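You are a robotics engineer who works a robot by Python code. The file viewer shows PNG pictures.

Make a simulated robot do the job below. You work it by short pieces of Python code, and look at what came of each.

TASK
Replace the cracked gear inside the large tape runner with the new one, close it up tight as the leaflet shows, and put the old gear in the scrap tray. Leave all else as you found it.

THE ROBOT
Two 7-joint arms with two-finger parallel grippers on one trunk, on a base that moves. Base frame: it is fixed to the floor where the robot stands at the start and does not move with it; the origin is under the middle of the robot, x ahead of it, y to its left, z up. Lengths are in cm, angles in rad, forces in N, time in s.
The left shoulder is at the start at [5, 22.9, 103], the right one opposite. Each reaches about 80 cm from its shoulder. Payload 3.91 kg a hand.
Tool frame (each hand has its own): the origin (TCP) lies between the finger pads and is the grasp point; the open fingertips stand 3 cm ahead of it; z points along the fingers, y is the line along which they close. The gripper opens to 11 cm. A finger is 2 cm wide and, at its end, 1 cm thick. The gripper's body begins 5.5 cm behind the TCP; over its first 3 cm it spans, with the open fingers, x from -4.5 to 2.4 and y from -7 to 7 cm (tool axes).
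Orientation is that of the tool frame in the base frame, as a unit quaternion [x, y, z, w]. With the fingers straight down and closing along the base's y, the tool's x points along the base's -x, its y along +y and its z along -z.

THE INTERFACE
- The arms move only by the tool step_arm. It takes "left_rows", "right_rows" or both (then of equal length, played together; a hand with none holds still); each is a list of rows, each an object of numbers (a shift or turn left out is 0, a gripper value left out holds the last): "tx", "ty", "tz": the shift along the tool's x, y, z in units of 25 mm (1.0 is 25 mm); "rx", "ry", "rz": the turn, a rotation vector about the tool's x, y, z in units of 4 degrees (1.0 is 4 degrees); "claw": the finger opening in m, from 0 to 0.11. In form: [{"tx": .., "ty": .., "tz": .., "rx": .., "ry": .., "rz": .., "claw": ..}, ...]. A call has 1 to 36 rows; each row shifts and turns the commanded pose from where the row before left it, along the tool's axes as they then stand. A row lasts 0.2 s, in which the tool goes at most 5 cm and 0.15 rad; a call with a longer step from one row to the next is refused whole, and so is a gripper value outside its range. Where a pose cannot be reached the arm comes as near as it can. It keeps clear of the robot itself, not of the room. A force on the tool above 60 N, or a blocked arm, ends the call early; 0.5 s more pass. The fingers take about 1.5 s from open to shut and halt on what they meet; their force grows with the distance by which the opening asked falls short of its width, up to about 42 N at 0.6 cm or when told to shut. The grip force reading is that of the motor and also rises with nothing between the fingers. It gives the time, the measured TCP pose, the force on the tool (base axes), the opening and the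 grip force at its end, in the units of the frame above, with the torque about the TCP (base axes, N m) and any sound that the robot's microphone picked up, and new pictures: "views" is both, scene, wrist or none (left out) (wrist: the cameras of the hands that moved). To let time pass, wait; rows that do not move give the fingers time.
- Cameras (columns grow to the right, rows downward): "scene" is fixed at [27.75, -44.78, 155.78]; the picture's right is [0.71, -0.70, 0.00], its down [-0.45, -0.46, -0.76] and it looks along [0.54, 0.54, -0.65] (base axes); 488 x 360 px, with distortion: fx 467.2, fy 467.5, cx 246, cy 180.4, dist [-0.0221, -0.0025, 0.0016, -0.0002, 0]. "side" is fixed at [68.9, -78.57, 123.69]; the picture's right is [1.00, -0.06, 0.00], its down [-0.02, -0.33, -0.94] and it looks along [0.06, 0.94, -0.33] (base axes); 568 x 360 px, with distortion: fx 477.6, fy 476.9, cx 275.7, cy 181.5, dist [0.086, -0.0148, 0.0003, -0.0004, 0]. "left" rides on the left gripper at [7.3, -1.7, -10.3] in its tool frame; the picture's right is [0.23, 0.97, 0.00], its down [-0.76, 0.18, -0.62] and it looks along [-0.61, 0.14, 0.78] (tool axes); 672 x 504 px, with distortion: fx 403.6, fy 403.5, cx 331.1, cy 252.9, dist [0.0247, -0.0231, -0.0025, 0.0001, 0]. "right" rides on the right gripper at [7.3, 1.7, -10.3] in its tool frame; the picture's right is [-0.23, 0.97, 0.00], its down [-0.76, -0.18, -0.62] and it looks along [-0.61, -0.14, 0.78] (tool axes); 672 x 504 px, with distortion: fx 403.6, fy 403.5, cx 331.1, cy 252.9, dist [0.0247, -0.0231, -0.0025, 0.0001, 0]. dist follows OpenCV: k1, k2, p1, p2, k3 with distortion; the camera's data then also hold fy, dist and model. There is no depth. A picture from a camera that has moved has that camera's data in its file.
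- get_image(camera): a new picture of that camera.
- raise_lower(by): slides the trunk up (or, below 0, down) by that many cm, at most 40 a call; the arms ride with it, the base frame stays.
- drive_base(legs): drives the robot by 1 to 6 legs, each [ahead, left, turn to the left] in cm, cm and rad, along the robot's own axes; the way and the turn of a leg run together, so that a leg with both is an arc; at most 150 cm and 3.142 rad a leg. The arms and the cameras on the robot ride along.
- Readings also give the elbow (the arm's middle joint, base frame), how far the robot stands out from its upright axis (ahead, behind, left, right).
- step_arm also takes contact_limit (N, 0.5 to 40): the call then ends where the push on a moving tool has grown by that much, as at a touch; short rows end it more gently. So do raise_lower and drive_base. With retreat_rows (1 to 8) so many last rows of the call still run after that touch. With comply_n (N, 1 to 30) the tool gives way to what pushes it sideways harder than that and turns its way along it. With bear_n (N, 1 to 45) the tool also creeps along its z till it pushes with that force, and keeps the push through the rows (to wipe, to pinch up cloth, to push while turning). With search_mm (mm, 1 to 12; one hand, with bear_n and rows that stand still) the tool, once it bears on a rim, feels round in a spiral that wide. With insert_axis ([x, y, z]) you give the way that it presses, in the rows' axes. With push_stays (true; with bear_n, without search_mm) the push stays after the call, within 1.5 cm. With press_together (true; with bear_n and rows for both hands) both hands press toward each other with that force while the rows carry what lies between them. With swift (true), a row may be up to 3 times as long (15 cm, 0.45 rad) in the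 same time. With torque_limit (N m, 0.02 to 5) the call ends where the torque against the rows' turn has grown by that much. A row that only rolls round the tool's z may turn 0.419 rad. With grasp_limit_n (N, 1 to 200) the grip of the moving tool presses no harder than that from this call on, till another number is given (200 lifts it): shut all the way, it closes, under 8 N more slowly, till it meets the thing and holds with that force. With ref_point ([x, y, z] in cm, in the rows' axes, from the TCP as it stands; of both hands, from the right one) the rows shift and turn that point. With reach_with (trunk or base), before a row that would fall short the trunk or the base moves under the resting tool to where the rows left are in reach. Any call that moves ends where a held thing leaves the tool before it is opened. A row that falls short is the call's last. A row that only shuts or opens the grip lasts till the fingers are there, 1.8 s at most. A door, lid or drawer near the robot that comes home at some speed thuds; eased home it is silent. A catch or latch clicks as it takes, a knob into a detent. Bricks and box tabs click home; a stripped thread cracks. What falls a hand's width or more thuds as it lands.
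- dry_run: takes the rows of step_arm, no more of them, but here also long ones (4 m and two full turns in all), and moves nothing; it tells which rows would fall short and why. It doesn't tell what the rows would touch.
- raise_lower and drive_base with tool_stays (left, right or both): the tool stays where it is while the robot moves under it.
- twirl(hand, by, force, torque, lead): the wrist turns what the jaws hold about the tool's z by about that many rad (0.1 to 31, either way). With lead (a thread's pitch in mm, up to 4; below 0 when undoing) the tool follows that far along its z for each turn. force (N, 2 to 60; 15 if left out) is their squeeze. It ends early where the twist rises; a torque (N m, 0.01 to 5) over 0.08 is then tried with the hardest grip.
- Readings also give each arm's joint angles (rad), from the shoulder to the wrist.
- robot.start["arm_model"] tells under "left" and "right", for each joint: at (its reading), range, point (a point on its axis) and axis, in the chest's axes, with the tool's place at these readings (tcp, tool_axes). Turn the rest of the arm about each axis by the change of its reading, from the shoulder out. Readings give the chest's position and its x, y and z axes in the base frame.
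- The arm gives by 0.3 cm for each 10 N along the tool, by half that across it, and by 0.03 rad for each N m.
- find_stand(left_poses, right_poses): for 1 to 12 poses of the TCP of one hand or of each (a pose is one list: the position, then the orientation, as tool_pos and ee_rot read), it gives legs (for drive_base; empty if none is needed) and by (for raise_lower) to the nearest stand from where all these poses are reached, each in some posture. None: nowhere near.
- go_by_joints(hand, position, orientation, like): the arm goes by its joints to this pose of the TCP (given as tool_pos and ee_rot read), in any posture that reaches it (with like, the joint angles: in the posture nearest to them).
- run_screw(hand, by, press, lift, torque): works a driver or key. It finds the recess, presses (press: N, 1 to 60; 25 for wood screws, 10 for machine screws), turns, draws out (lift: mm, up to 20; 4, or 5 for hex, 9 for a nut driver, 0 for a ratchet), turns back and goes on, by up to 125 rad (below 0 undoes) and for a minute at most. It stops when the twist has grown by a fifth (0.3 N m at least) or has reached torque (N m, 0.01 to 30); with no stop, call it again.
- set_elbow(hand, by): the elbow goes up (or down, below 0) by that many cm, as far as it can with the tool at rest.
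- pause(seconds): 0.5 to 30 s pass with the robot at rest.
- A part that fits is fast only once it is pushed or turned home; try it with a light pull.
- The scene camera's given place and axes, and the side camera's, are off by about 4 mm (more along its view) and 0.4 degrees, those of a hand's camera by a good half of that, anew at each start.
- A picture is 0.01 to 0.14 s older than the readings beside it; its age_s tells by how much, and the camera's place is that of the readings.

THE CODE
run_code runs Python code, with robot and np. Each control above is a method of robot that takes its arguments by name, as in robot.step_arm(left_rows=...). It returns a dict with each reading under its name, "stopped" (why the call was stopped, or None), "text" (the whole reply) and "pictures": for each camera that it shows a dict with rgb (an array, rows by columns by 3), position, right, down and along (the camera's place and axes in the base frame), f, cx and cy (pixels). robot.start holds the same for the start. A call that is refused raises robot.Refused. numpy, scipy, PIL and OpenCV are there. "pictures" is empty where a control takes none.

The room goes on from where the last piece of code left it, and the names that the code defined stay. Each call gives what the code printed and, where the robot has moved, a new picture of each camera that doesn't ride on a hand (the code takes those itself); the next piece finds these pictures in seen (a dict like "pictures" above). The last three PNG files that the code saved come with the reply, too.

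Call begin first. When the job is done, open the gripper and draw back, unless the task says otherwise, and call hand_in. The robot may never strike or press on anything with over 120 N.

Request:
begin()

```text
The code runs in /workdir/runs/start0.
t: 0.0
left_tool_pos: [39.56, 27.22, 108.76]
left_ee_rot: [0.0, 1.0, 0.0, 0.0]
left_force: [0.2, -0.2, -0.2]
left_torque: [0.02, 0.03, 0.01]
left_width: 10.98
left_grasp_force: 0.1
left_joint angles: [2.168, 0.948, -1.539, 1.726, -1.115, 2.011, -2.253]
left_elbow: [21.22, 47.29, 113.97]
right_tool_pos: [45.72, -12.58, 102.06]
right_ee_rot: [0.0, 1.0, -0.001, -0.001]
right_force: [-1.0, -0.1, 0.5]
right_torque: [0.03, -0.03, -0.02]
right_width: 11.0
right_grasp_force: 0.0
right_joint angles: [1.728, 0.503, -1.203, 1.576, -1.415, 2.011, -2.007]
right_elbow: [32.3, -35.96, 107.98]
trunk travel left (down, up): [-25.0, 25.3]
robot x, y, heading: [-0.24, 0.01, -0.004]
stands out: [50.3, 29.5, 53.2, 43.2]
chest position: [0.02, -0.03, 102.95]
chest axes: [[1.0, 0.0, 0.0], [0.0, 1.0, 0.0], [0.0, 0.0, 1.0]]
at 0 s; pictures: scene, side
```

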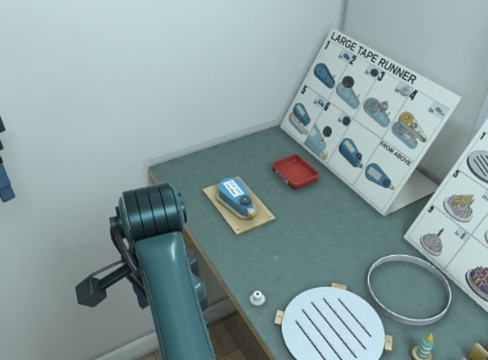

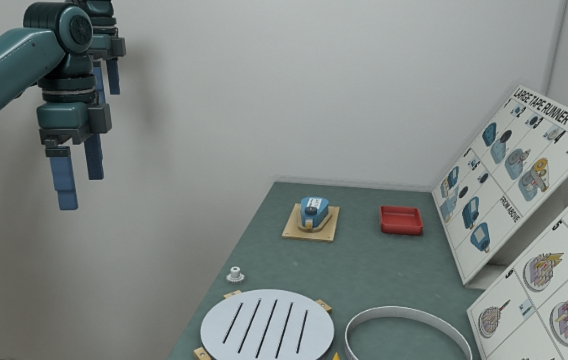

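```python
import numpy as np, cv2, json
from PIL import Image
print(robot.start.keys())
print(robot.start['text'])
for k,v in robot.start['pictures'].items():
    print(k,{a:b for a,b in v.items() if a!='rgb'})
print(robot.start['arm_model'])
def save(p,name,s=1,crop=None):
    im=p['rgb'] if isinstance(p,dict) else p
    if crop: im=im[crop[1]:crop[3],crop[0]:crop[2]]
    if s!=1: im=cv2.resize(im,None,fx=s,fy=s,interpolation=cv2.INTER_CUBIC)
    Image.fromarray(im).save(name)
for c in ['left','right']:
    r=robot.get_image(camera=c)
    print(r.keys())
    p=r['pictures'][c]
    print({a:b for a,b in p.items() if a!='rgb'})
    save(p,c+'.png')
save(robot.start['pictures']['scene'],'sc.png',3)
```

```text
dict_keys(['stopped', 'text', 't', 'left_tool_pos', 'left_ee_rot', 'left_force', 'left_torque', 'left_width', 'left_grasp_force', 'left_joint angles', 'left_elbow', 'right_tool_pos', 'right_ee_rot', 'right_force', 'right_torque', 'right_width', 'right_grasp_force', 'right_joint angles', 'right_elbow', 'trunk travel left (down, up)', 'robot x, y, heading', 'stands out', 'chest position', 'chest axes', 'pictures', 'arm_model'])
t: 0.0
left_tool_pos: [39.56, 27.22, 108.76]
left_ee_rot: [0.0, 1.0, 0.0, 0.0]
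left_force: [0.2, -0.2, -0.2]
left_torque: [0.02, 0.03, 0.01]
left_width: 10.98
left_grasp_force: 0.1
left_joint angles: [2.168, 0.948, -1.539, 1.726, -1.115, 2.011, -2.253]
left_elbow: [21.22, 47.29, 113.97]
right_tool_pos: [45.72, -12.58, 102.06]
right_ee_rot: [0.0, 1.0, -0.001, -0.001]
right_force: [-1.0, -0.1, 0.5]
right_torque: [0.03, -0.03, -0.02]
right_width: 11.0
right_grasp_force: 0.0
right_joint angles: [1.728, 0.503, -1.203, 1.576, -1.415, 2.011, -2.007]
right_elbow: [32.3, -35.96, 107.98]
trunk travel left (down, up): [-25.0, 25.3]
robot x, y, heading: [-0.24, 0.01, -0.004]
stands out: [50.3, 29.5, 53.2, 43.2]
chest position: [0.02, -0.03, 102.95]
chest axes: [[1.0, 0.0, 0.0], [0.0, 1.0, 0.0], [0.0, 0.0, 1.0]]
scene {'position': array([ 27.75, -44.78, 155.78]), 'right': array([ 0.7114, -0.7028,  0.    ]), 'down': array([-0.4534, -0.459 , -0.764 ]), 'along': array([ 0.5369,  0.5435, -0.6452]), 'f': 467.2, 'cx': 246.0, 'cy': 180.4, 'fy': 467.5, 'dist': array([-0.0221, -0.0025,  0.0016, -0.0002,  0.    ]), 'model': 'radial', 'age_s': 0.089}
right {'position': array([ 38.5 , -10.73, 112.47]), 'right': array([0.2288, 0.9735, 0.    ]), 'down': array([ 0.7612, -0.1789,  0.6233]), 'along': array([ 0.6067, -0.1426, -0.782 ]), 'f': 403.6, 'cx': 331.1, 'cy': 252.9, 'fy': 403.5, 'dist': array([ 0.0247, -0.0231, -0.0025,  0.0001,  0.    ]), 'model': 'radial', 'age_s': 0.029}
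left {'position': array([ 32.37,  25.51, 118.96]), 'right': array([-2.269e-01,  9.739e-01, -8.000e-04]), 'down': array([0.7608, 0.1778, 0.6242]), 'along': array([ 0.6081,  0.141 , -0.7813]), 'f': 403.6, 'cx': 331.1, 'cy': 252.9, 'fy': 403.5, 'dist': array([ 0.0247, -0.0231, -0.0025,  0.0001,  0.    ]), 'model': 'radial', 'age_s': 0.03}
side {'position': array([ 68.9 , -78.57, 123.69]), 'right': array([ 0.9981, -0.062 ,  0.    ]), 'down': array([-0.0204, -0.3287, -0.9442]), 'along': array([ 0.0585,  0.9424, -0.3293]), 'f': 477.6, 'cx': 275.7, 'cy': 181.5, 'fy': 476.9, 'dist': array([ 0.086 , -0.0148,  0.0003, -0.0004,  0.    ]), 'model': 'radial', 'age_s': 0.091}
{'left': {'at': [2.16683, 0.94702, -1.53886, 1.72526, -1.11474, 2.00992, -2.25322], 'range': [[-1.15192, 2.96706], [-0.40143, 2.56563], [-2.56563, 2.56563], [0.03491, 2.51327], [-2.86234, 2.86234], [-2.00713, 2.00713], [-3.00197, 3.00197]], 'point': [[5.0, 16.46, 0.0], [5.0, 22.9, 0.0], [9.5, 30.45, 3.05], [21.29, 46.89, 11.13], [27.93, 41.58, 16.01], [39.59, 27.26, 24.7], [39.59, 27.26, 19.2]], 'axis': [[0.0, -1.0, 0.0], [-0.5614, 0.0, 0.8276], [-0.4834, -0.8117, -0.3279], [0.5826, -0.0187, -0.8126], [-0.5712, 0.7018, -0.4257], [0.7757, 0.6311, -0.0004], [-0.0001, 0.0007, 1.0]], 'slides': [False, False, False, False, False, False, False], 'tcp': [39.59, 27.25, 5.7], 'tool_axes': [[-1.0, -0.0006, -0.0001], [-0.0006, 1.0, -0.0007], [0.0001, -0.0007, -1.0]]}, 'right': {'at': [1.7277, 0.50213, -1.20218, 1.57673, -1.41616, 2.00992, -2.00661], 'range': [[-1.15192, 2.96706], [-0.40143, 2.56563], [-2.56563, 2.56563], [0.03491, 2.51327], [-2.86234, 2.86234], [-2.00713, 2.00713], [-3.00197, 3.00197]], 'point': [[5.0, -16.46, 0.0], [5.0, -22.9, 0.0], [13.05, -27.38, 1.27], [32.61, -36.19, 5.1], [38.02, -29.26, 9.46], [45.81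, -12.52, 18.14], [45.81, -12.52, 12.64]], 'axis': [[0.0, -1.0, 0.0], [0.1563, 0.0, -0.9877], [0.8658, -0.4813, 0.137], [-0.3171, -0.3158, 0.8943], [0.382, 0.8205, 0.4253], [-0.9065, 0.4222, -0.0001], [0.0002, 0.0001, -1.0]], 'slides': [False, False, False, False, False, False, False], 'tcp': [45.81, -12.52, -0.86], 'tool_axes': [[-1.0, 0.0, -0.0002], [0.0, 1.0, 0.0001], [0.0002, 0.0001, -1.0]]}}
dict_keys(['stopped', 'text', 'taken', 'pictures'])
{'position': array([ 32.37,  25.51, 118.96]), 'right': array([-2.269e-01,  9.739e-01, -8.000e-04]), 'down': array([0.7608, 0.1778, 0.6242]), 'along': array([ 0.6081,  0.141 , -0.7813]), 'f': 403.6, 'cx': 331.1, 'cy': 252.9, 'fy': 403.5, 'dist': array([ 0.0247, -0.0231, -0.0025,  0.0001,  0.    ]), 'model': 'radial', 'age_s': 0.03}
dict_keys(['stopped', 'text', 'taken', 'pictures'])
{'position': array([ 38.5 , -10.73, 112.47]), 'right': array([0.2288, 0.9735, 0.    ]), 'down': array([ 0.7612, -0.1789,  0.6233]), 'along': array([ 0.6067, -0.1426, -0.782 ]), 'f': 403.6, 'cx': 331.1, 'cy': 252.9, 'fy': 403.5, 'dist': array([ 0.0247, -0.0231, -0.0025,  0.0001,  0.    ]), 'model': 'radial', 'age_s': 0.029}
at 0 s; pictures: left.png, right.png, sc.png
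```

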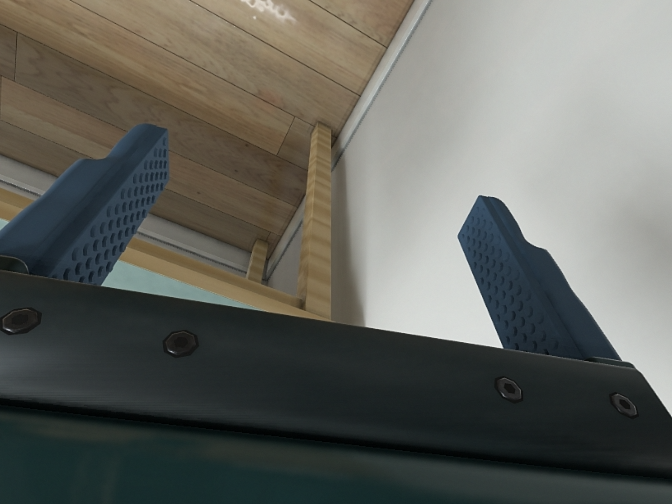

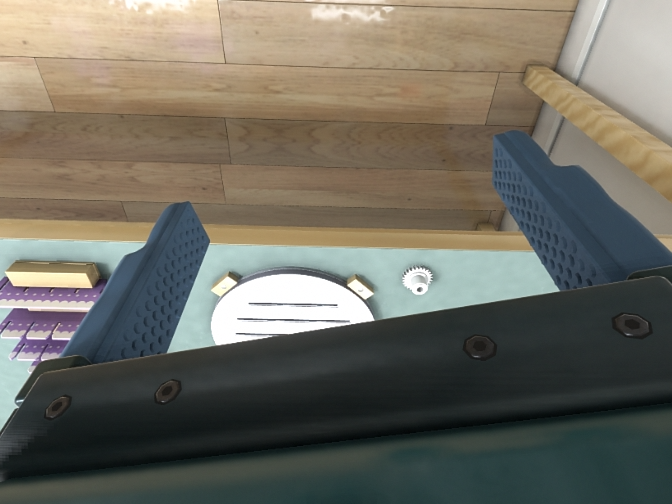

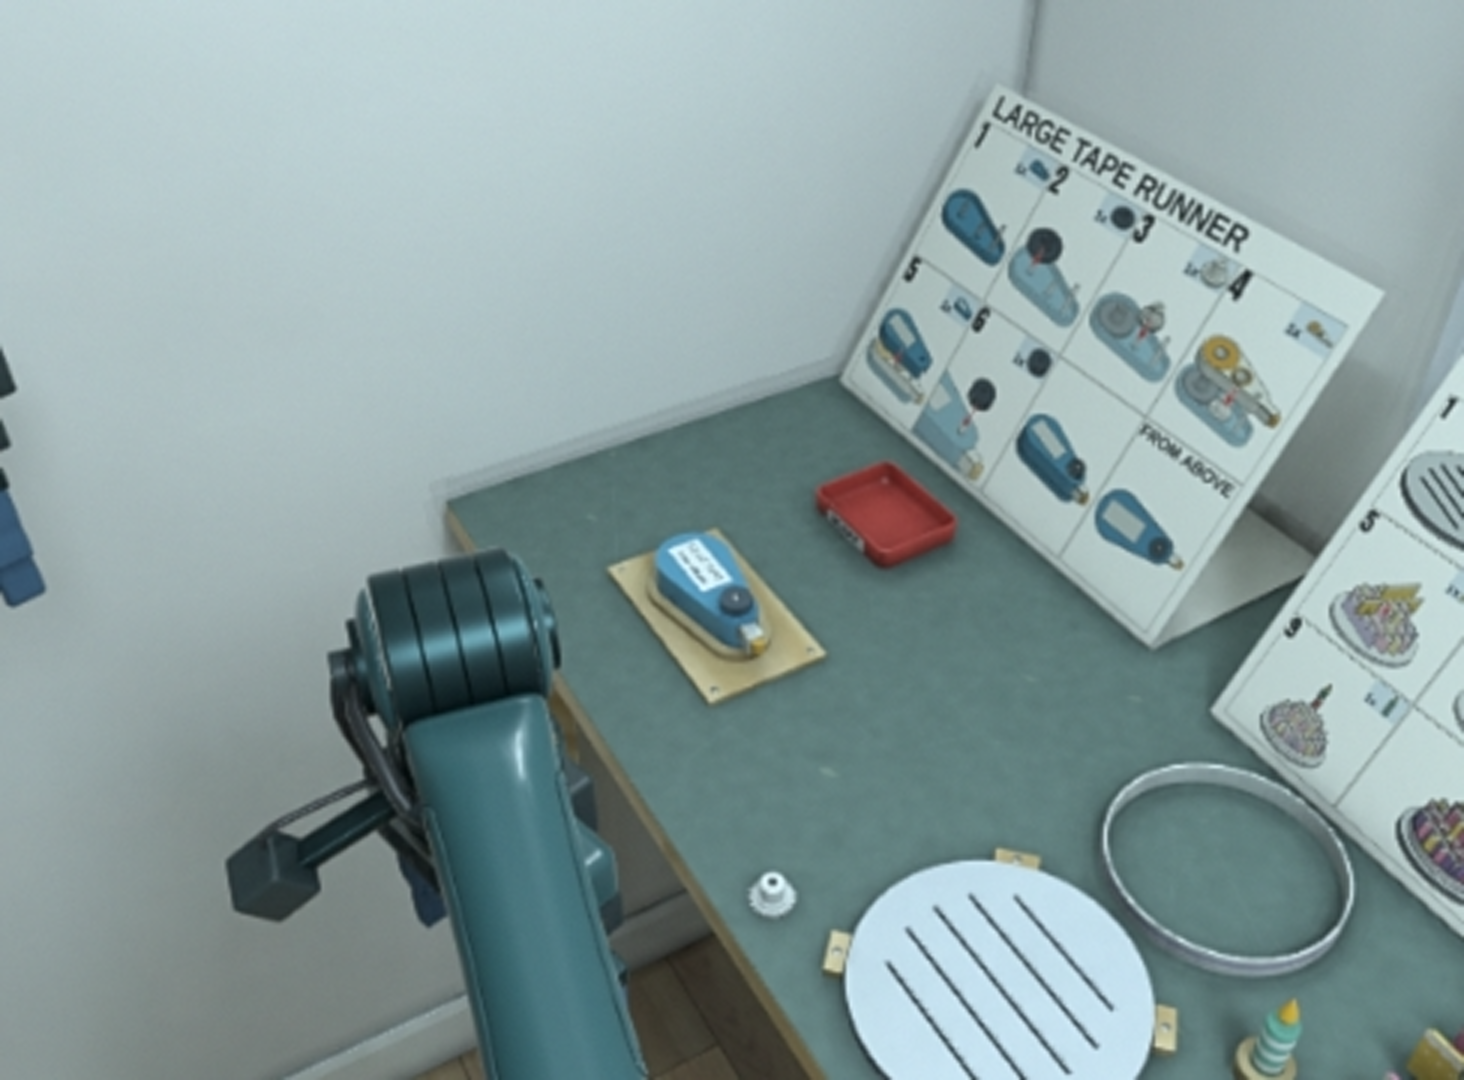

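```python
from scipy.spatial.transform import Rotation as Rot
def Kof(p): return np.array([[p['f'],0,p['cx']],[0,p['fy'],p['cy']],[0,0,1.]])
def ray(p,u,v):
    n=cv2.undistortPoints(np.array([[[u,v]]],float),Kof(p),np.array(p['dist'],float))[0,0]
    d=n[0]*np.array(p['right'])+n[1]*np.array(p['down'])+np.array(p['along'])
    return np.array(p['position'],float),d/np.linalg.norm(d)
def onz(p,u,v,z):
    o,d=ray(p,u,v); return o+d*(z-o[2])/d[2]
def tri(*obs):
    A=np.zeros((3,3));b=np.zeros(3);R=[]
    for p,u,v in obs:
        o,d=ray(p,u,v);M=np.eye(3)-np.outer(d,d);A+=M;b+=M@o;R.append((o,M))
    x=np.linalg.solve(A,b)
    return x.round(2),[round(float(np.linalg.norm(M@(x-o))),2) for o,M in R]
def proj(p,X):
    X=np.atleast_2d(np.array(X,float))
    Rm=np.array([p['right'],p['down'],p['along']])
    c=(X-np.array(p['position']))@Rm.T
    uv,_=cv2.projectPoints(c,np.zeros(3),np.zeros(3),Kof(p),np.array(p['dist'],float))
    return uv[:,0,:]
S0=robot.start['pictures']['scene'];D0=robot.start['pictures']['side'];R0=robot.start['pictures']['right']
save(D0,'sd.png',3)
print('gear top',tri((S0,257.3,294),(D0,235,269),(R0,419,290)))
print('knob',tri((S0,245.3,199.5),(D0,311,213)))
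print('board corners',tri((S0,237.7,233.5),(D0,282.5,236.5)),tri((S0,275,218),(D0,333,240)),tri((S0,203,190),(D0,296,204)))
print('tray',tri((S0,295,171),(D0,401,219)))
print('table corner',tri((S0,149,167),(D0,275,182)))
print('leaflet',tri((S0,385,215),(D0,465,285)),tri((S0,280,127),(D0,432,192)),tri((S0,332,28.5),(D0,521,85)))
```

```text
gear top (array([66.43, -8.8 , 84.2 ]), [0.41, 0.12, 0.31])
knob (array([81.41,  9.68, 85.85]), [0.15, 0.15])
board corners (array([75.29,  5.76, 82.62]), [0.25, 0.25]) (array([84.7 ,  3.46, 82.58]), [0.43, 0.43]) (array([79.42, 21.81, 82.72]), [0.49, 0.49])
tray (array([99.99, 10.73, 83.28]), [0.57, 0.57])
table corner (array([75.67, 38.5 , 82.31]), [0.45, 0.45])
leaflet (array([102.8 , -13.37,  82.61]), [0.32, 0.32]) (array([112.53,  26.98,  82.83]), [0.66, 0.66]) (array([127.47,  23.65, 108.21]), [0.7, 0.7])
at 0 s; pictures: sd.png
```

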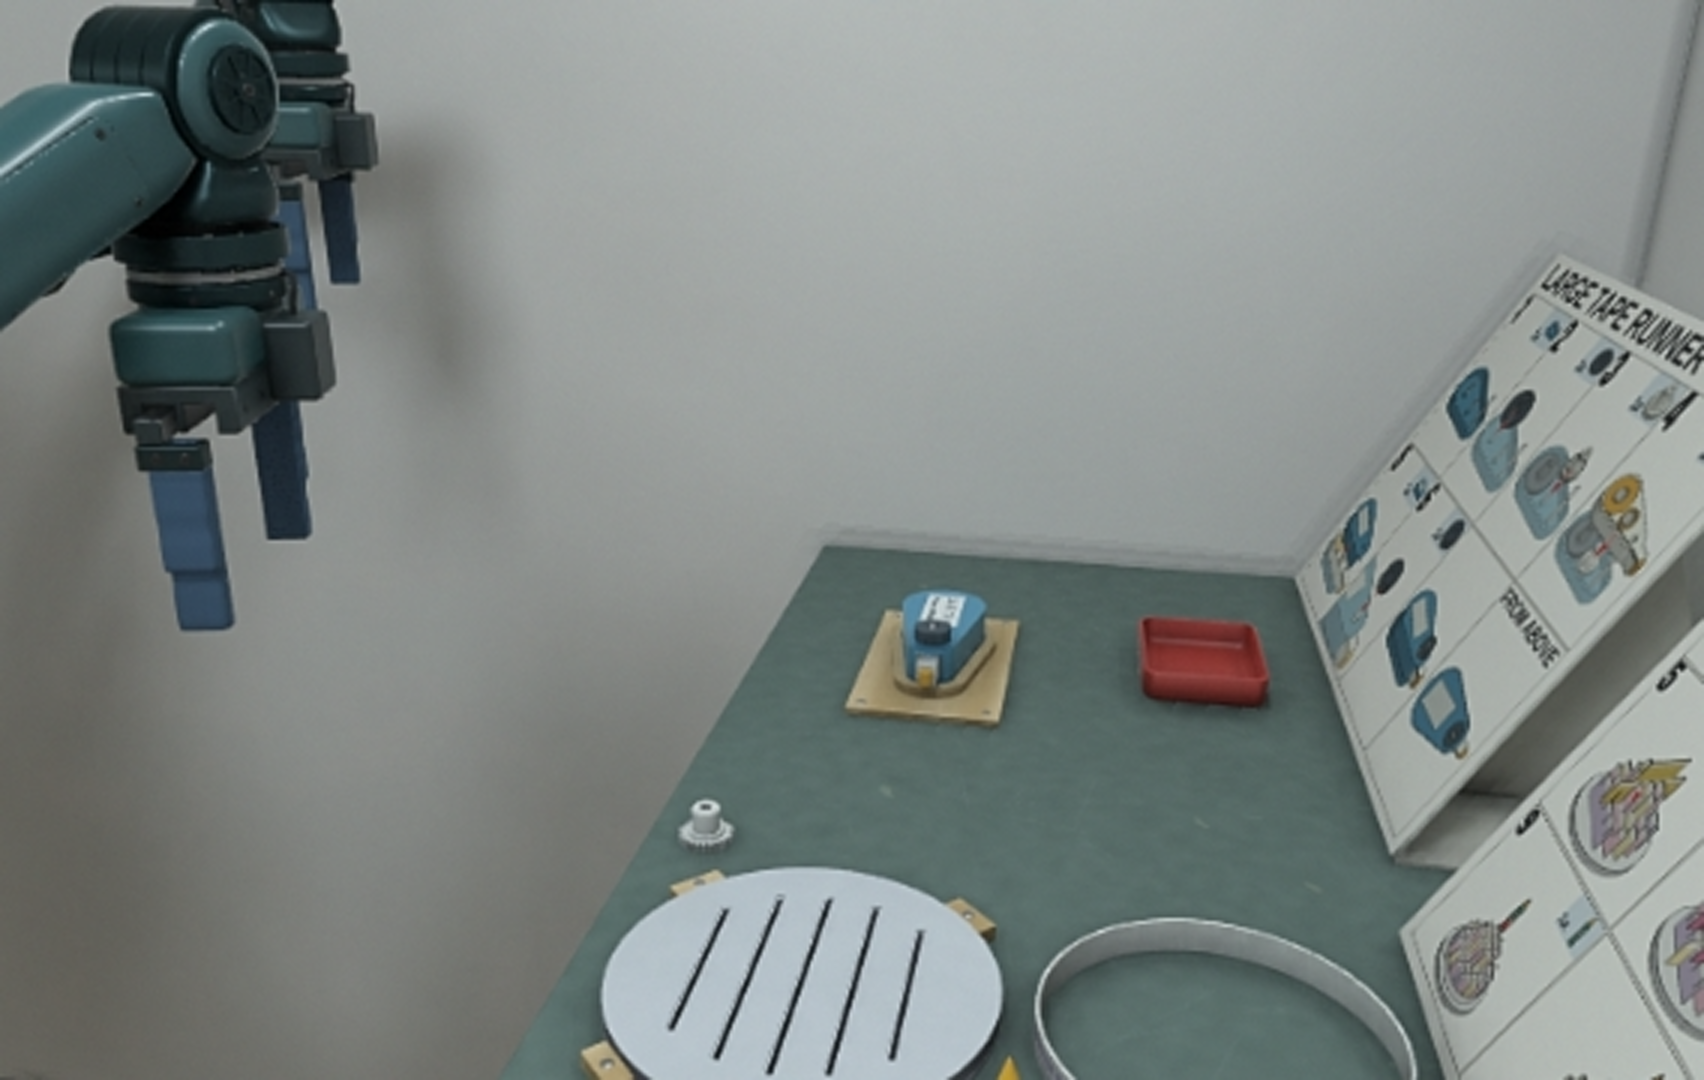

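```python
L0=robot.start['pictures']['left']
for uv in [(414,0),(385,52),(360,95),(268,258)]: print('wall floor L',onz(L0,*uv,0).round(1))
for uv in [(578,0),(555,70),(500,205)]: print('wall floor R',onz(R0,*uv,0).round(1))
print('leg',onz(L0,322,125,0).round(1),onz(R0,535,68,0).round(1))
for uv in [(0,238),(215,243),(530,249)]: print('edge',onz(R0,*uv,82.3).round(1))
for uv in [(149,167),(190,232),(272,359)]: print('edgeS',onz(S0,*uv,82.3).round(1))
for uv in [(149,167),(278,126)]: print('backS',onz(S0,*uv,82.3).round(1))
ST={'r':robot.start}
def upd(r):
    if 'left_tool_pos' in r: ST['r']=r
    return r
def pose(h):
    r=ST['r']; return np.array(r[h+'_tool_pos'],float),Rot.from_quat(r[h+'_ee_rot'])
def Rdown(yaw=0,pitch=0,roll=0):
    # yaw about base z; pitch>0 tips the fingers forward (to +x at yaw 0)
    return Rot.from_euler('z',yaw)*Rot.from_euler('y',-pitch)*Rot.from_euler('x',roll)*Rot.from_quat([0,1,0,0])
def mkrows(p0,R0_,p1,R1,step=2.5,astep=0.12,claw=None,n=None):
    p1=np.array(p1,float)
    rv=(R0_.inv()*R1).as_rotvec()
    if n is None: n=max(1,int(np.ceil(max(np.linalg.norm(p1-p0)/step,np.linalg.norm(rv)/astep))))
    rows=[];Rc=R0_
    for i in range(n):
        d=Rc.inv().apply((p1-p0)/n)/2.5; a=np.degrees(rv/n)/4
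        row=dict(tx=d[0],ty=d[1],tz=d[2],rx=a[0],ry=a[1],rz=a[2])
        row={k:float(v) for k,v in row.items()}
        if claw is not None: row['claw']=claw
        rows.append(row);Rc=Rc*Rot.from_rotvec(rv/n)
    return rows
def brief(r,h=None):
    for hh in ([h] if h else ['left','right']):
        print(hh,'pos',r[hh+'_tool_pos'],'q',r[hh+'_ee_rot'],'F',r[hh+'_force'],'T',r[hh+'_torque'],'w',r[hh+'_width'],'g',r[hh+'_grasp_force'],'elb',r[hh+'_elbow'])
    ex={k:v for k,v in r.items() if not k.startswith(('left_','right_')) and k not in('text','pictures','chest axes','stands out','trunk travel left (down, up)','robot x, y, heading','chest position','arm_model')}
    print('  ',ex)
print(robot.find_stand(left_poses=[[81,12,88,0,1,0,0],[66,-9,85,0,1,0,0],[100,11,88,0,1,0,0]])['text'])
print(robot.find_stand(right_poses=[[81,12,88,0,1,0,0],[66,-9,85,0,1,0,0],[100,11,88,0,1,0,0]])['text'])
```

```text
wall floor L [41.6 48.8  0. ]
wall floor L [54.5 45.4  0. ]
wall floor L [66.8 41.9  0. ]
wall floor L [132.9  24.1  -0. ]
wall floor R [64.9 43.   0. ]
wall floor R [80.  39.4  0. ]
wall floor R [119.   26.6   0. ]
leg [77.7 33.2  0. ] [78.3 34.3  0. ]
edge [ 53.3 -45.6  82.3]
edge [ 58.3 -26.5  82.3]
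edge [65.8  2.2 82.3]
edgeS [75.2 38.1 82.3]
edgeS [68.2 13.3 82.3]
edgeS [ 59.3 -19.   82.3]
backS [75.2 38.1 82.3]
backS [112.1  27.7  82.3]
legs: [[45.0, 7.5, 0.0], [0.0, 0.0, -0.262]]
by: 0.0
legs: [[30.0, 15.0, 0.0], [0.0, 0.0, 1.047]]
by: 10.0
at 0 s; pictures: scene, side
```

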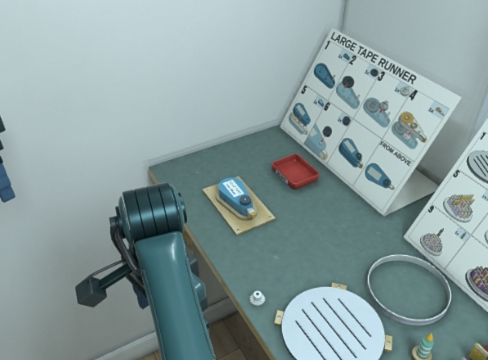

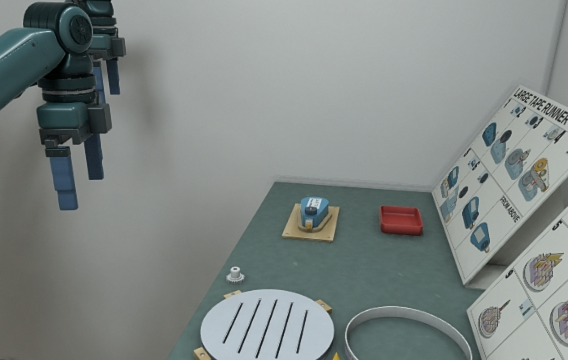

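```python
TH=-0.262
U=np.array([np.cos(TH),np.sin(TH),0]);V=np.array([-np.sin(TH),np.cos(TH),0]);Z=np.array([0,0,1.])
def T(u,v,z): return u*U+v*V+z*Z
def iT(p): p=np.array(p,float); return np.array([p@U,p@V,p[2]]).round(2)
r=upd(robot.drive_base(legs=[[0,-2.5,0],[0,0,-0.258],[30,0,0]]))
print(r['text'])
```

```text
t: 3.3
left_tool_pos: [74.45, 5.61, 108.65]
left_ee_rot: [0.131, 0.991, 0.0, -0.001]
left_force: [-0.3, -0.2, 0.2]
left_torque: [0.02, 0.03, 0.04]
left_width: 10.98
left_grasp_force: 0.1
left_joint angles: [2.166, 0.946, -1.539, 1.724, -1.114, 2.011, -2.253]
left_elbow: [61.93, 29.46, 114.08]
right_tool_pos: [70.12, -34.37, 102.15]
right_ee_rot: [0.131, 0.991, 0.001, -0.001]
right_force: [0.2, -0.4, -0.6]
right_torque: [0.01, 0.04, 0.01]
right_width: 11.0
right_grasp_force: 0.0
right_joint angles: [1.728, 0.501, -1.203, 1.576, -1.415, 2.011, -2.007]
right_elbow: [51.03, -54.07, 107.64]
trunk travel left (down, up): [-25.0, 25.3]
robot x, y, heading: [29.37, -10.63, -0.263]
stands out: [50.5, 29.5, 53.2, 43.2]
chest position: [29.2, -10.39, 103.01]
chest axes: [[0.9655, -0.2602, -0.0016], [0.2602, 0.9655, 0.0], [0.0015, -0.0004, 1.0]]
at 3 s; pictures: scene, side
```

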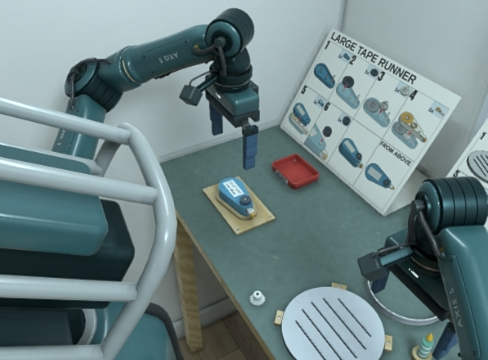

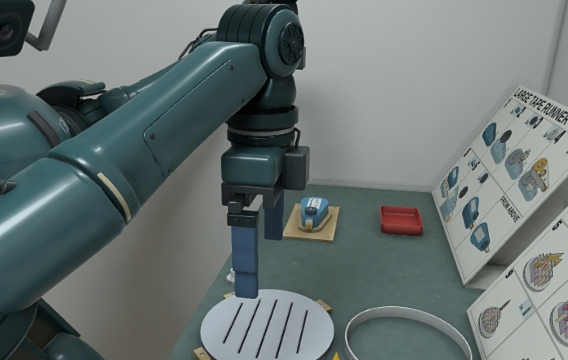

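```python
def RT(yaw=0,pitch=0,roll=0): return Rdown(TH+yaw,pitch,roll)
def move(h,p,R=None,step=2.5,astep=0.12,claw=None,n=None,dry=True,quiet=False,**kw):
    p0,R0_=pose(h)
    if R is None: R=R0_
    rows=mkrows(p0,R0_,p,R,step,astep,claw,n)
    if dry:
        d=robot.dry_run(**{h+'_rows':rows[:36]})
        if not quiet or 'short' in d['text']: print('dry:',d['text'][:400])
        ST['dry']=d
    for i in range(0,len(rows),36):
        r=upd(robot.step_arm(**{h+'_rows':rows[i:i+36]},**kw))
        if r['stopped']: break
    if not quiet or r['stopped']: rep(r,h)
    return r
def rep(r,h):
    R=Rot.from_quat(r[h+'_ee_rot']); e=(Rot.from_euler('z',-TH)*R*Rot.from_quat([0,1,0,0]).inv()).as_euler('ZYX')
    ex={k:v for k,v in r.items() if not k.startswith(('left_','right_')) and k not in('text','pictures','chest axes','stands out','trunk travel left (down, up)','robot x, y, heading','chest position','arm_model') and v is not None}
    print(h,'uvz',iT(r[h+'_tool_pos']),'ypr',(e*[1,-1,1]).round(3),'F',iT(r[h+'_force']),'T',r[h+'_torque'],'w',r[h+'_width'],'g',r[h+'_grasp_force'],'elb',iT(r[h+'_elbow']),ex)
PIC={}
def snap(c,name=None,s=1.5,crop=None,flip=False):
    p=robot.get_image(camera=c)['pictures'][c]
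    name=name or c
    PIC[name]=p
    im=p['rgb']
    if crop: im=im[crop[1]:crop[3],crop[0]:crop[2]]
    if flip: im=im[::-1,::-1].copy()
    save(im,name+'.png',s)
    return p
p0,R0_=pose('left')
print(robot.dry_run(left_rows=mkrows(p0,R0_,T(90,33,110),RT(-0.1,0.7)))['text'])
```

```text
every row is in reach
at 3 s; pictures: scene, side
```

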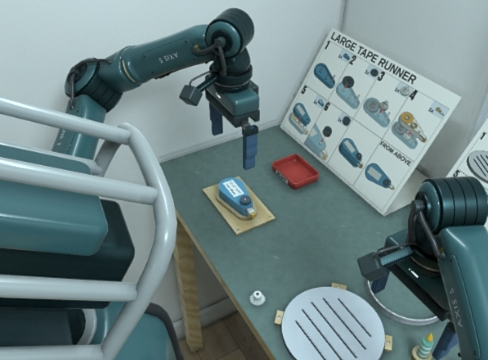

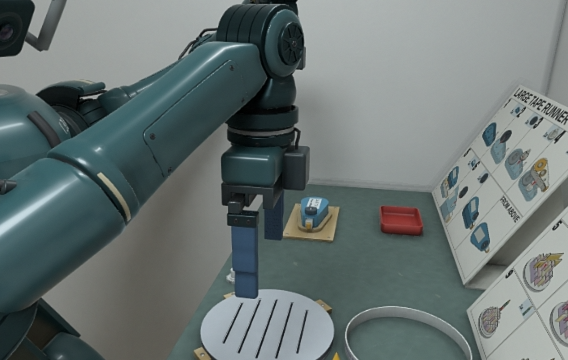

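```python
move('left',T(90,33,110),RT(-0.1,0.7))
snap('left','leaf1',2,flip=True);
```

```text
dry: every row is in reach
left uvz [ 90.16  33.13 110.  ] ypr [-0.103  0.706  0.002] F [ 0.52 -0.38  0.3 ] T [-0.01, -0.01, 0.01] w 10.98 g 0.2 elb [ 52.59  44.99 112.27] {'t': 5.6, "left joints allow a turn about the tool's z of": [0.175, -5.76]}
at 6 s; pictures: scene, side, leaf1.png
```

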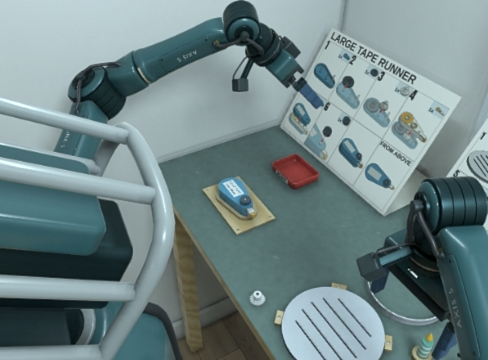

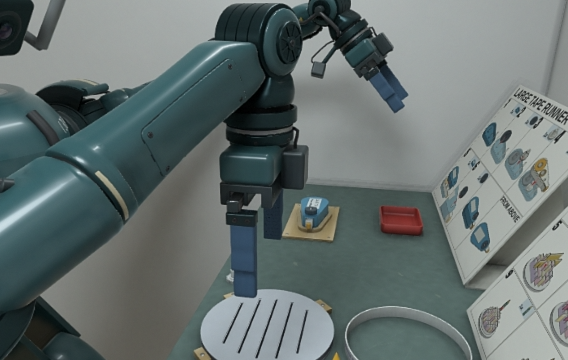

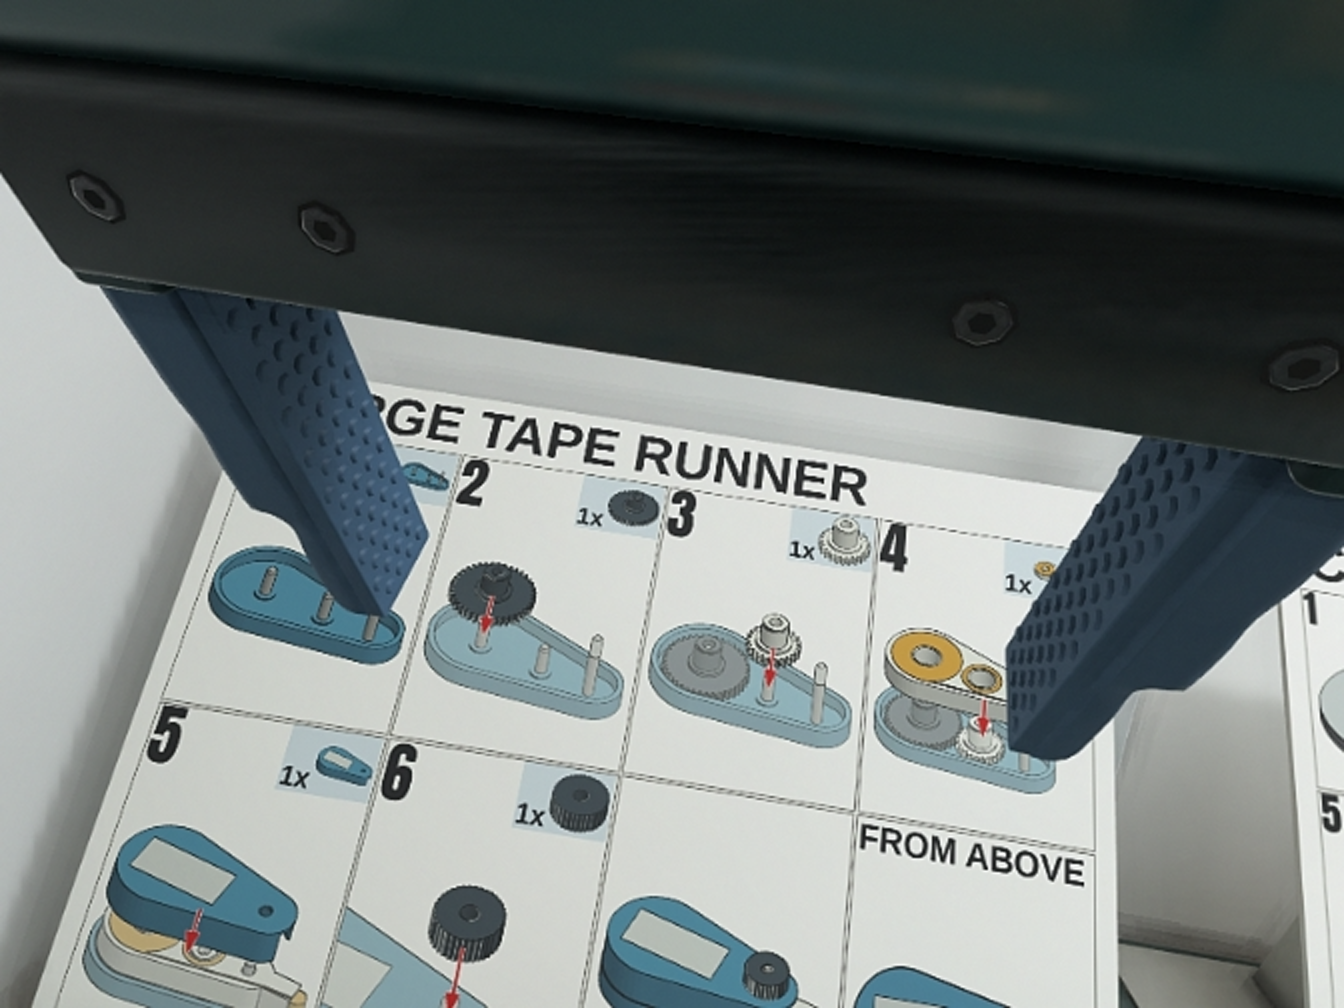

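```python
move('left',T(94,25,105),RT(-0.1,0.7))
snap('left','leaf2',2.5,crop=(60,0,560,320),flip=True);
move('left',T(91,39,99),RT(-0.1,0.6))
snap('left','leaf3',2.5,crop=(60,0,560,320),flip=True);
move('left',T(91,25,99),RT(-0.1,0.6))
snap('left','leaf4',2.5,crop=(60,0,560,320),flip=True);
```

```text
dry: every row is in reach
left uvz [ 93.75  24.81 104.97] ypr [-0.097  0.697  0.   ] F [-1.16 -0.31  0.2 ] T [0.03, -0.04, 0.0] w 10.98 g 0.0 elb [ 57.11  41.44 111.73] {'t': 7.0, "left joints allow a turn about the tool's z of": [0.349, -5.585]}
dry: every row is in reach
left uvz [91.15 39.32 98.95] ypr [-0.104  0.6   -0.003] F [-0.18  0.68  0.4 ] T [-0.02, 0.01, 0.01] w 10.98 g 0.1 elb [ 51.66  46.65 107.94] {'t': 8.9, "left joints allow a turn about the tool's z of": [0.0, -5.934]}
dry: every row is in reach
left uvz [90.76 24.96 99.16] ypr [-0.093  0.602  0.003] F [-1.3  -0.56  0.3 ] T [0.01, -0.02, 0.03] w 10.98 g 0.0 elb [ 56.23  42.93 110.48] {'t': 10.5, "left joints allow a turn about the tool's z of": [0.349, -5.585]}
at 10 s; pictures: scene, side, leaf2.png, leaf3.png, leaf4.png
```

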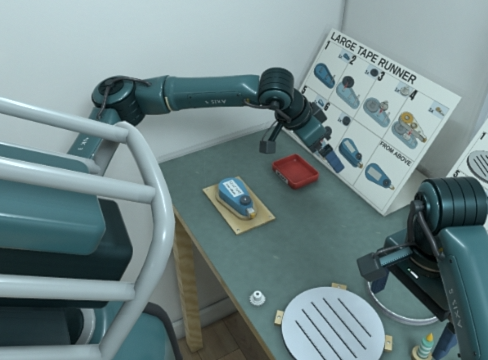

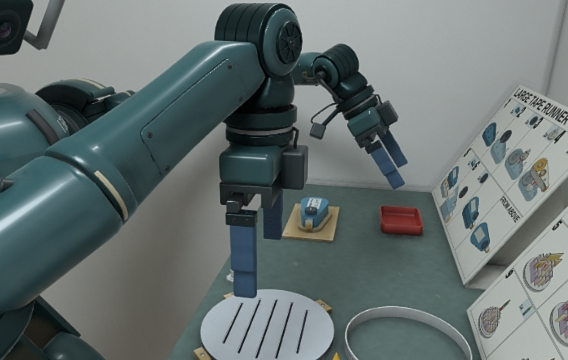

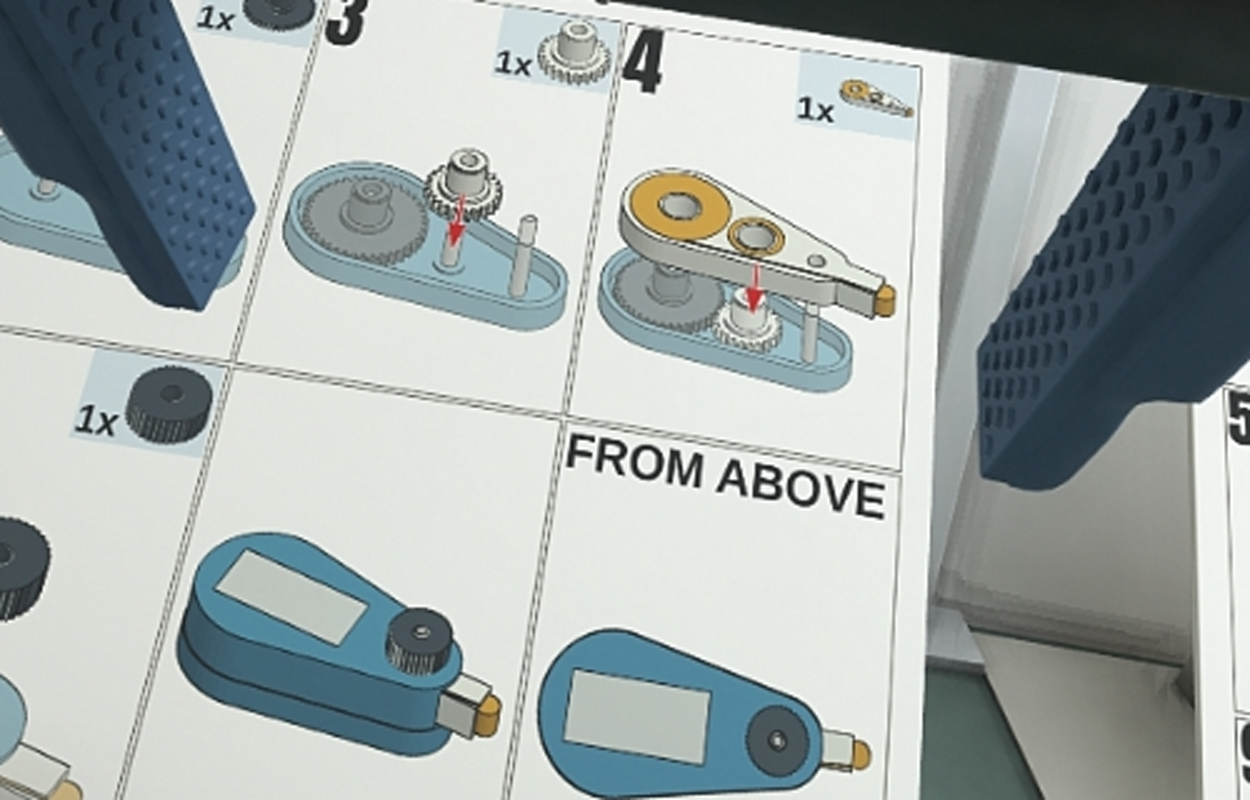

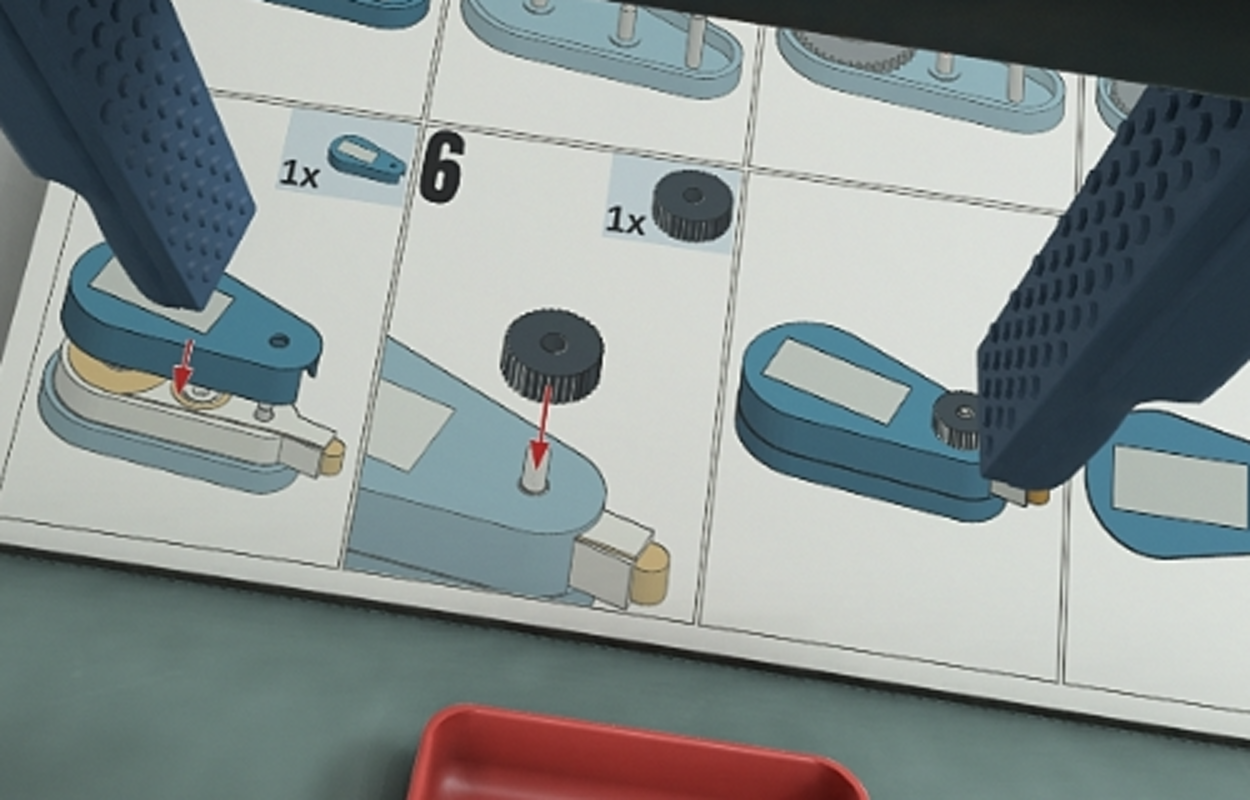

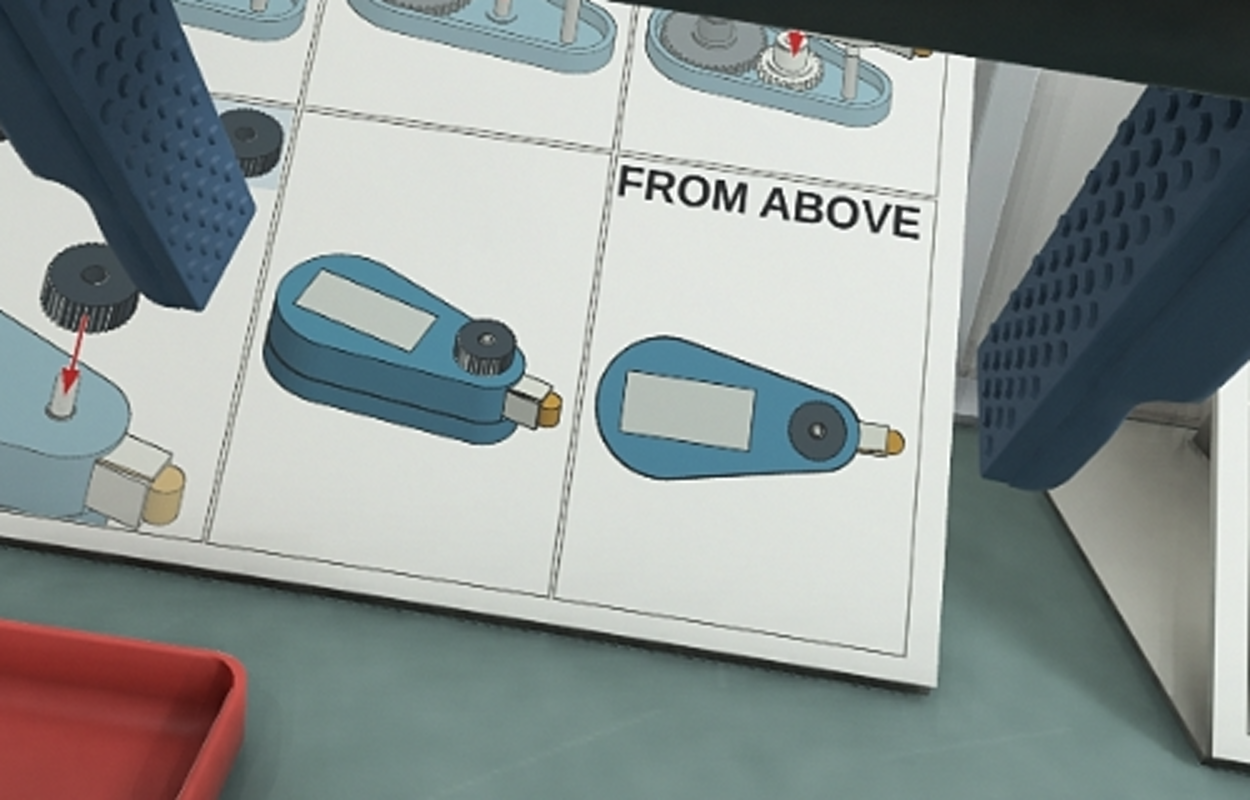

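```python
move('left',T(76,33,99),RT(0,0))
snap('left','r1',2,crop=(0,0,672,340),flip=True);
print(ST['r']['left_joint angles'])
move('left',T(76,33,93),RT(0,0))
snap('left','r2',2,crop=(0,0,672,340),flip=True);
move('left',T(76,32,93),RT(np.pi/2,0))
snap('left','r3',2,crop=(0,0,672,340),flip=True);
print(ST['r']['left_joint angles'],ST['r']['chest position'])
```

```text
dry: every row is in reach
left uvz [76.07 32.96 98.91] ypr [-0.009  0.    -0.002] F [ 0.32 -0.02  0.3 ] T [-0.02, 0.01, -0.01] w 10.98 g 0.2 elb [ 50.6   46.71 110.32] {'t': 12.3, "left joints allow a turn about the tool's z of": [0.349, -5.585]}
[2.063, 1.077, -1.747, 1.627, -1.321, 1.813, -2.588]
dry: every row is in reach
left uvz [76.08 32.72 93.06] ypr [ 0.001 -0.002  0.002] F [ 0.2  -0.36  0.4 ] T [-0.03, 0.0, -0.02] w 10.98 g 0.1 elb [ 50.16  47.11 108.02] {'t': 13.4, "left joints allow a turn about the tool's z of": [0.349, -5.585]}
dry: every row is in reach
left uvz [76.02 32.17 92.96] ypr [ 1.575 -0.003  0.002] F [ 1.1  -0.22  0.6 ] T [0.02, 0.03, 0.03] w 10.98 g 0.1 elb [ 50.22  47.36 108.69] {'t': 16.6, "left joints allow a turn about the tool's z of": [1.92, -4.014]}
[1.983, 1.107, -1.819, 1.714, -1.372, 1.669, -0.974] [29.05, -10.38, 103.09]
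at 17 s; pictures: scene, side, r1.png, r2.png, r3.png
```

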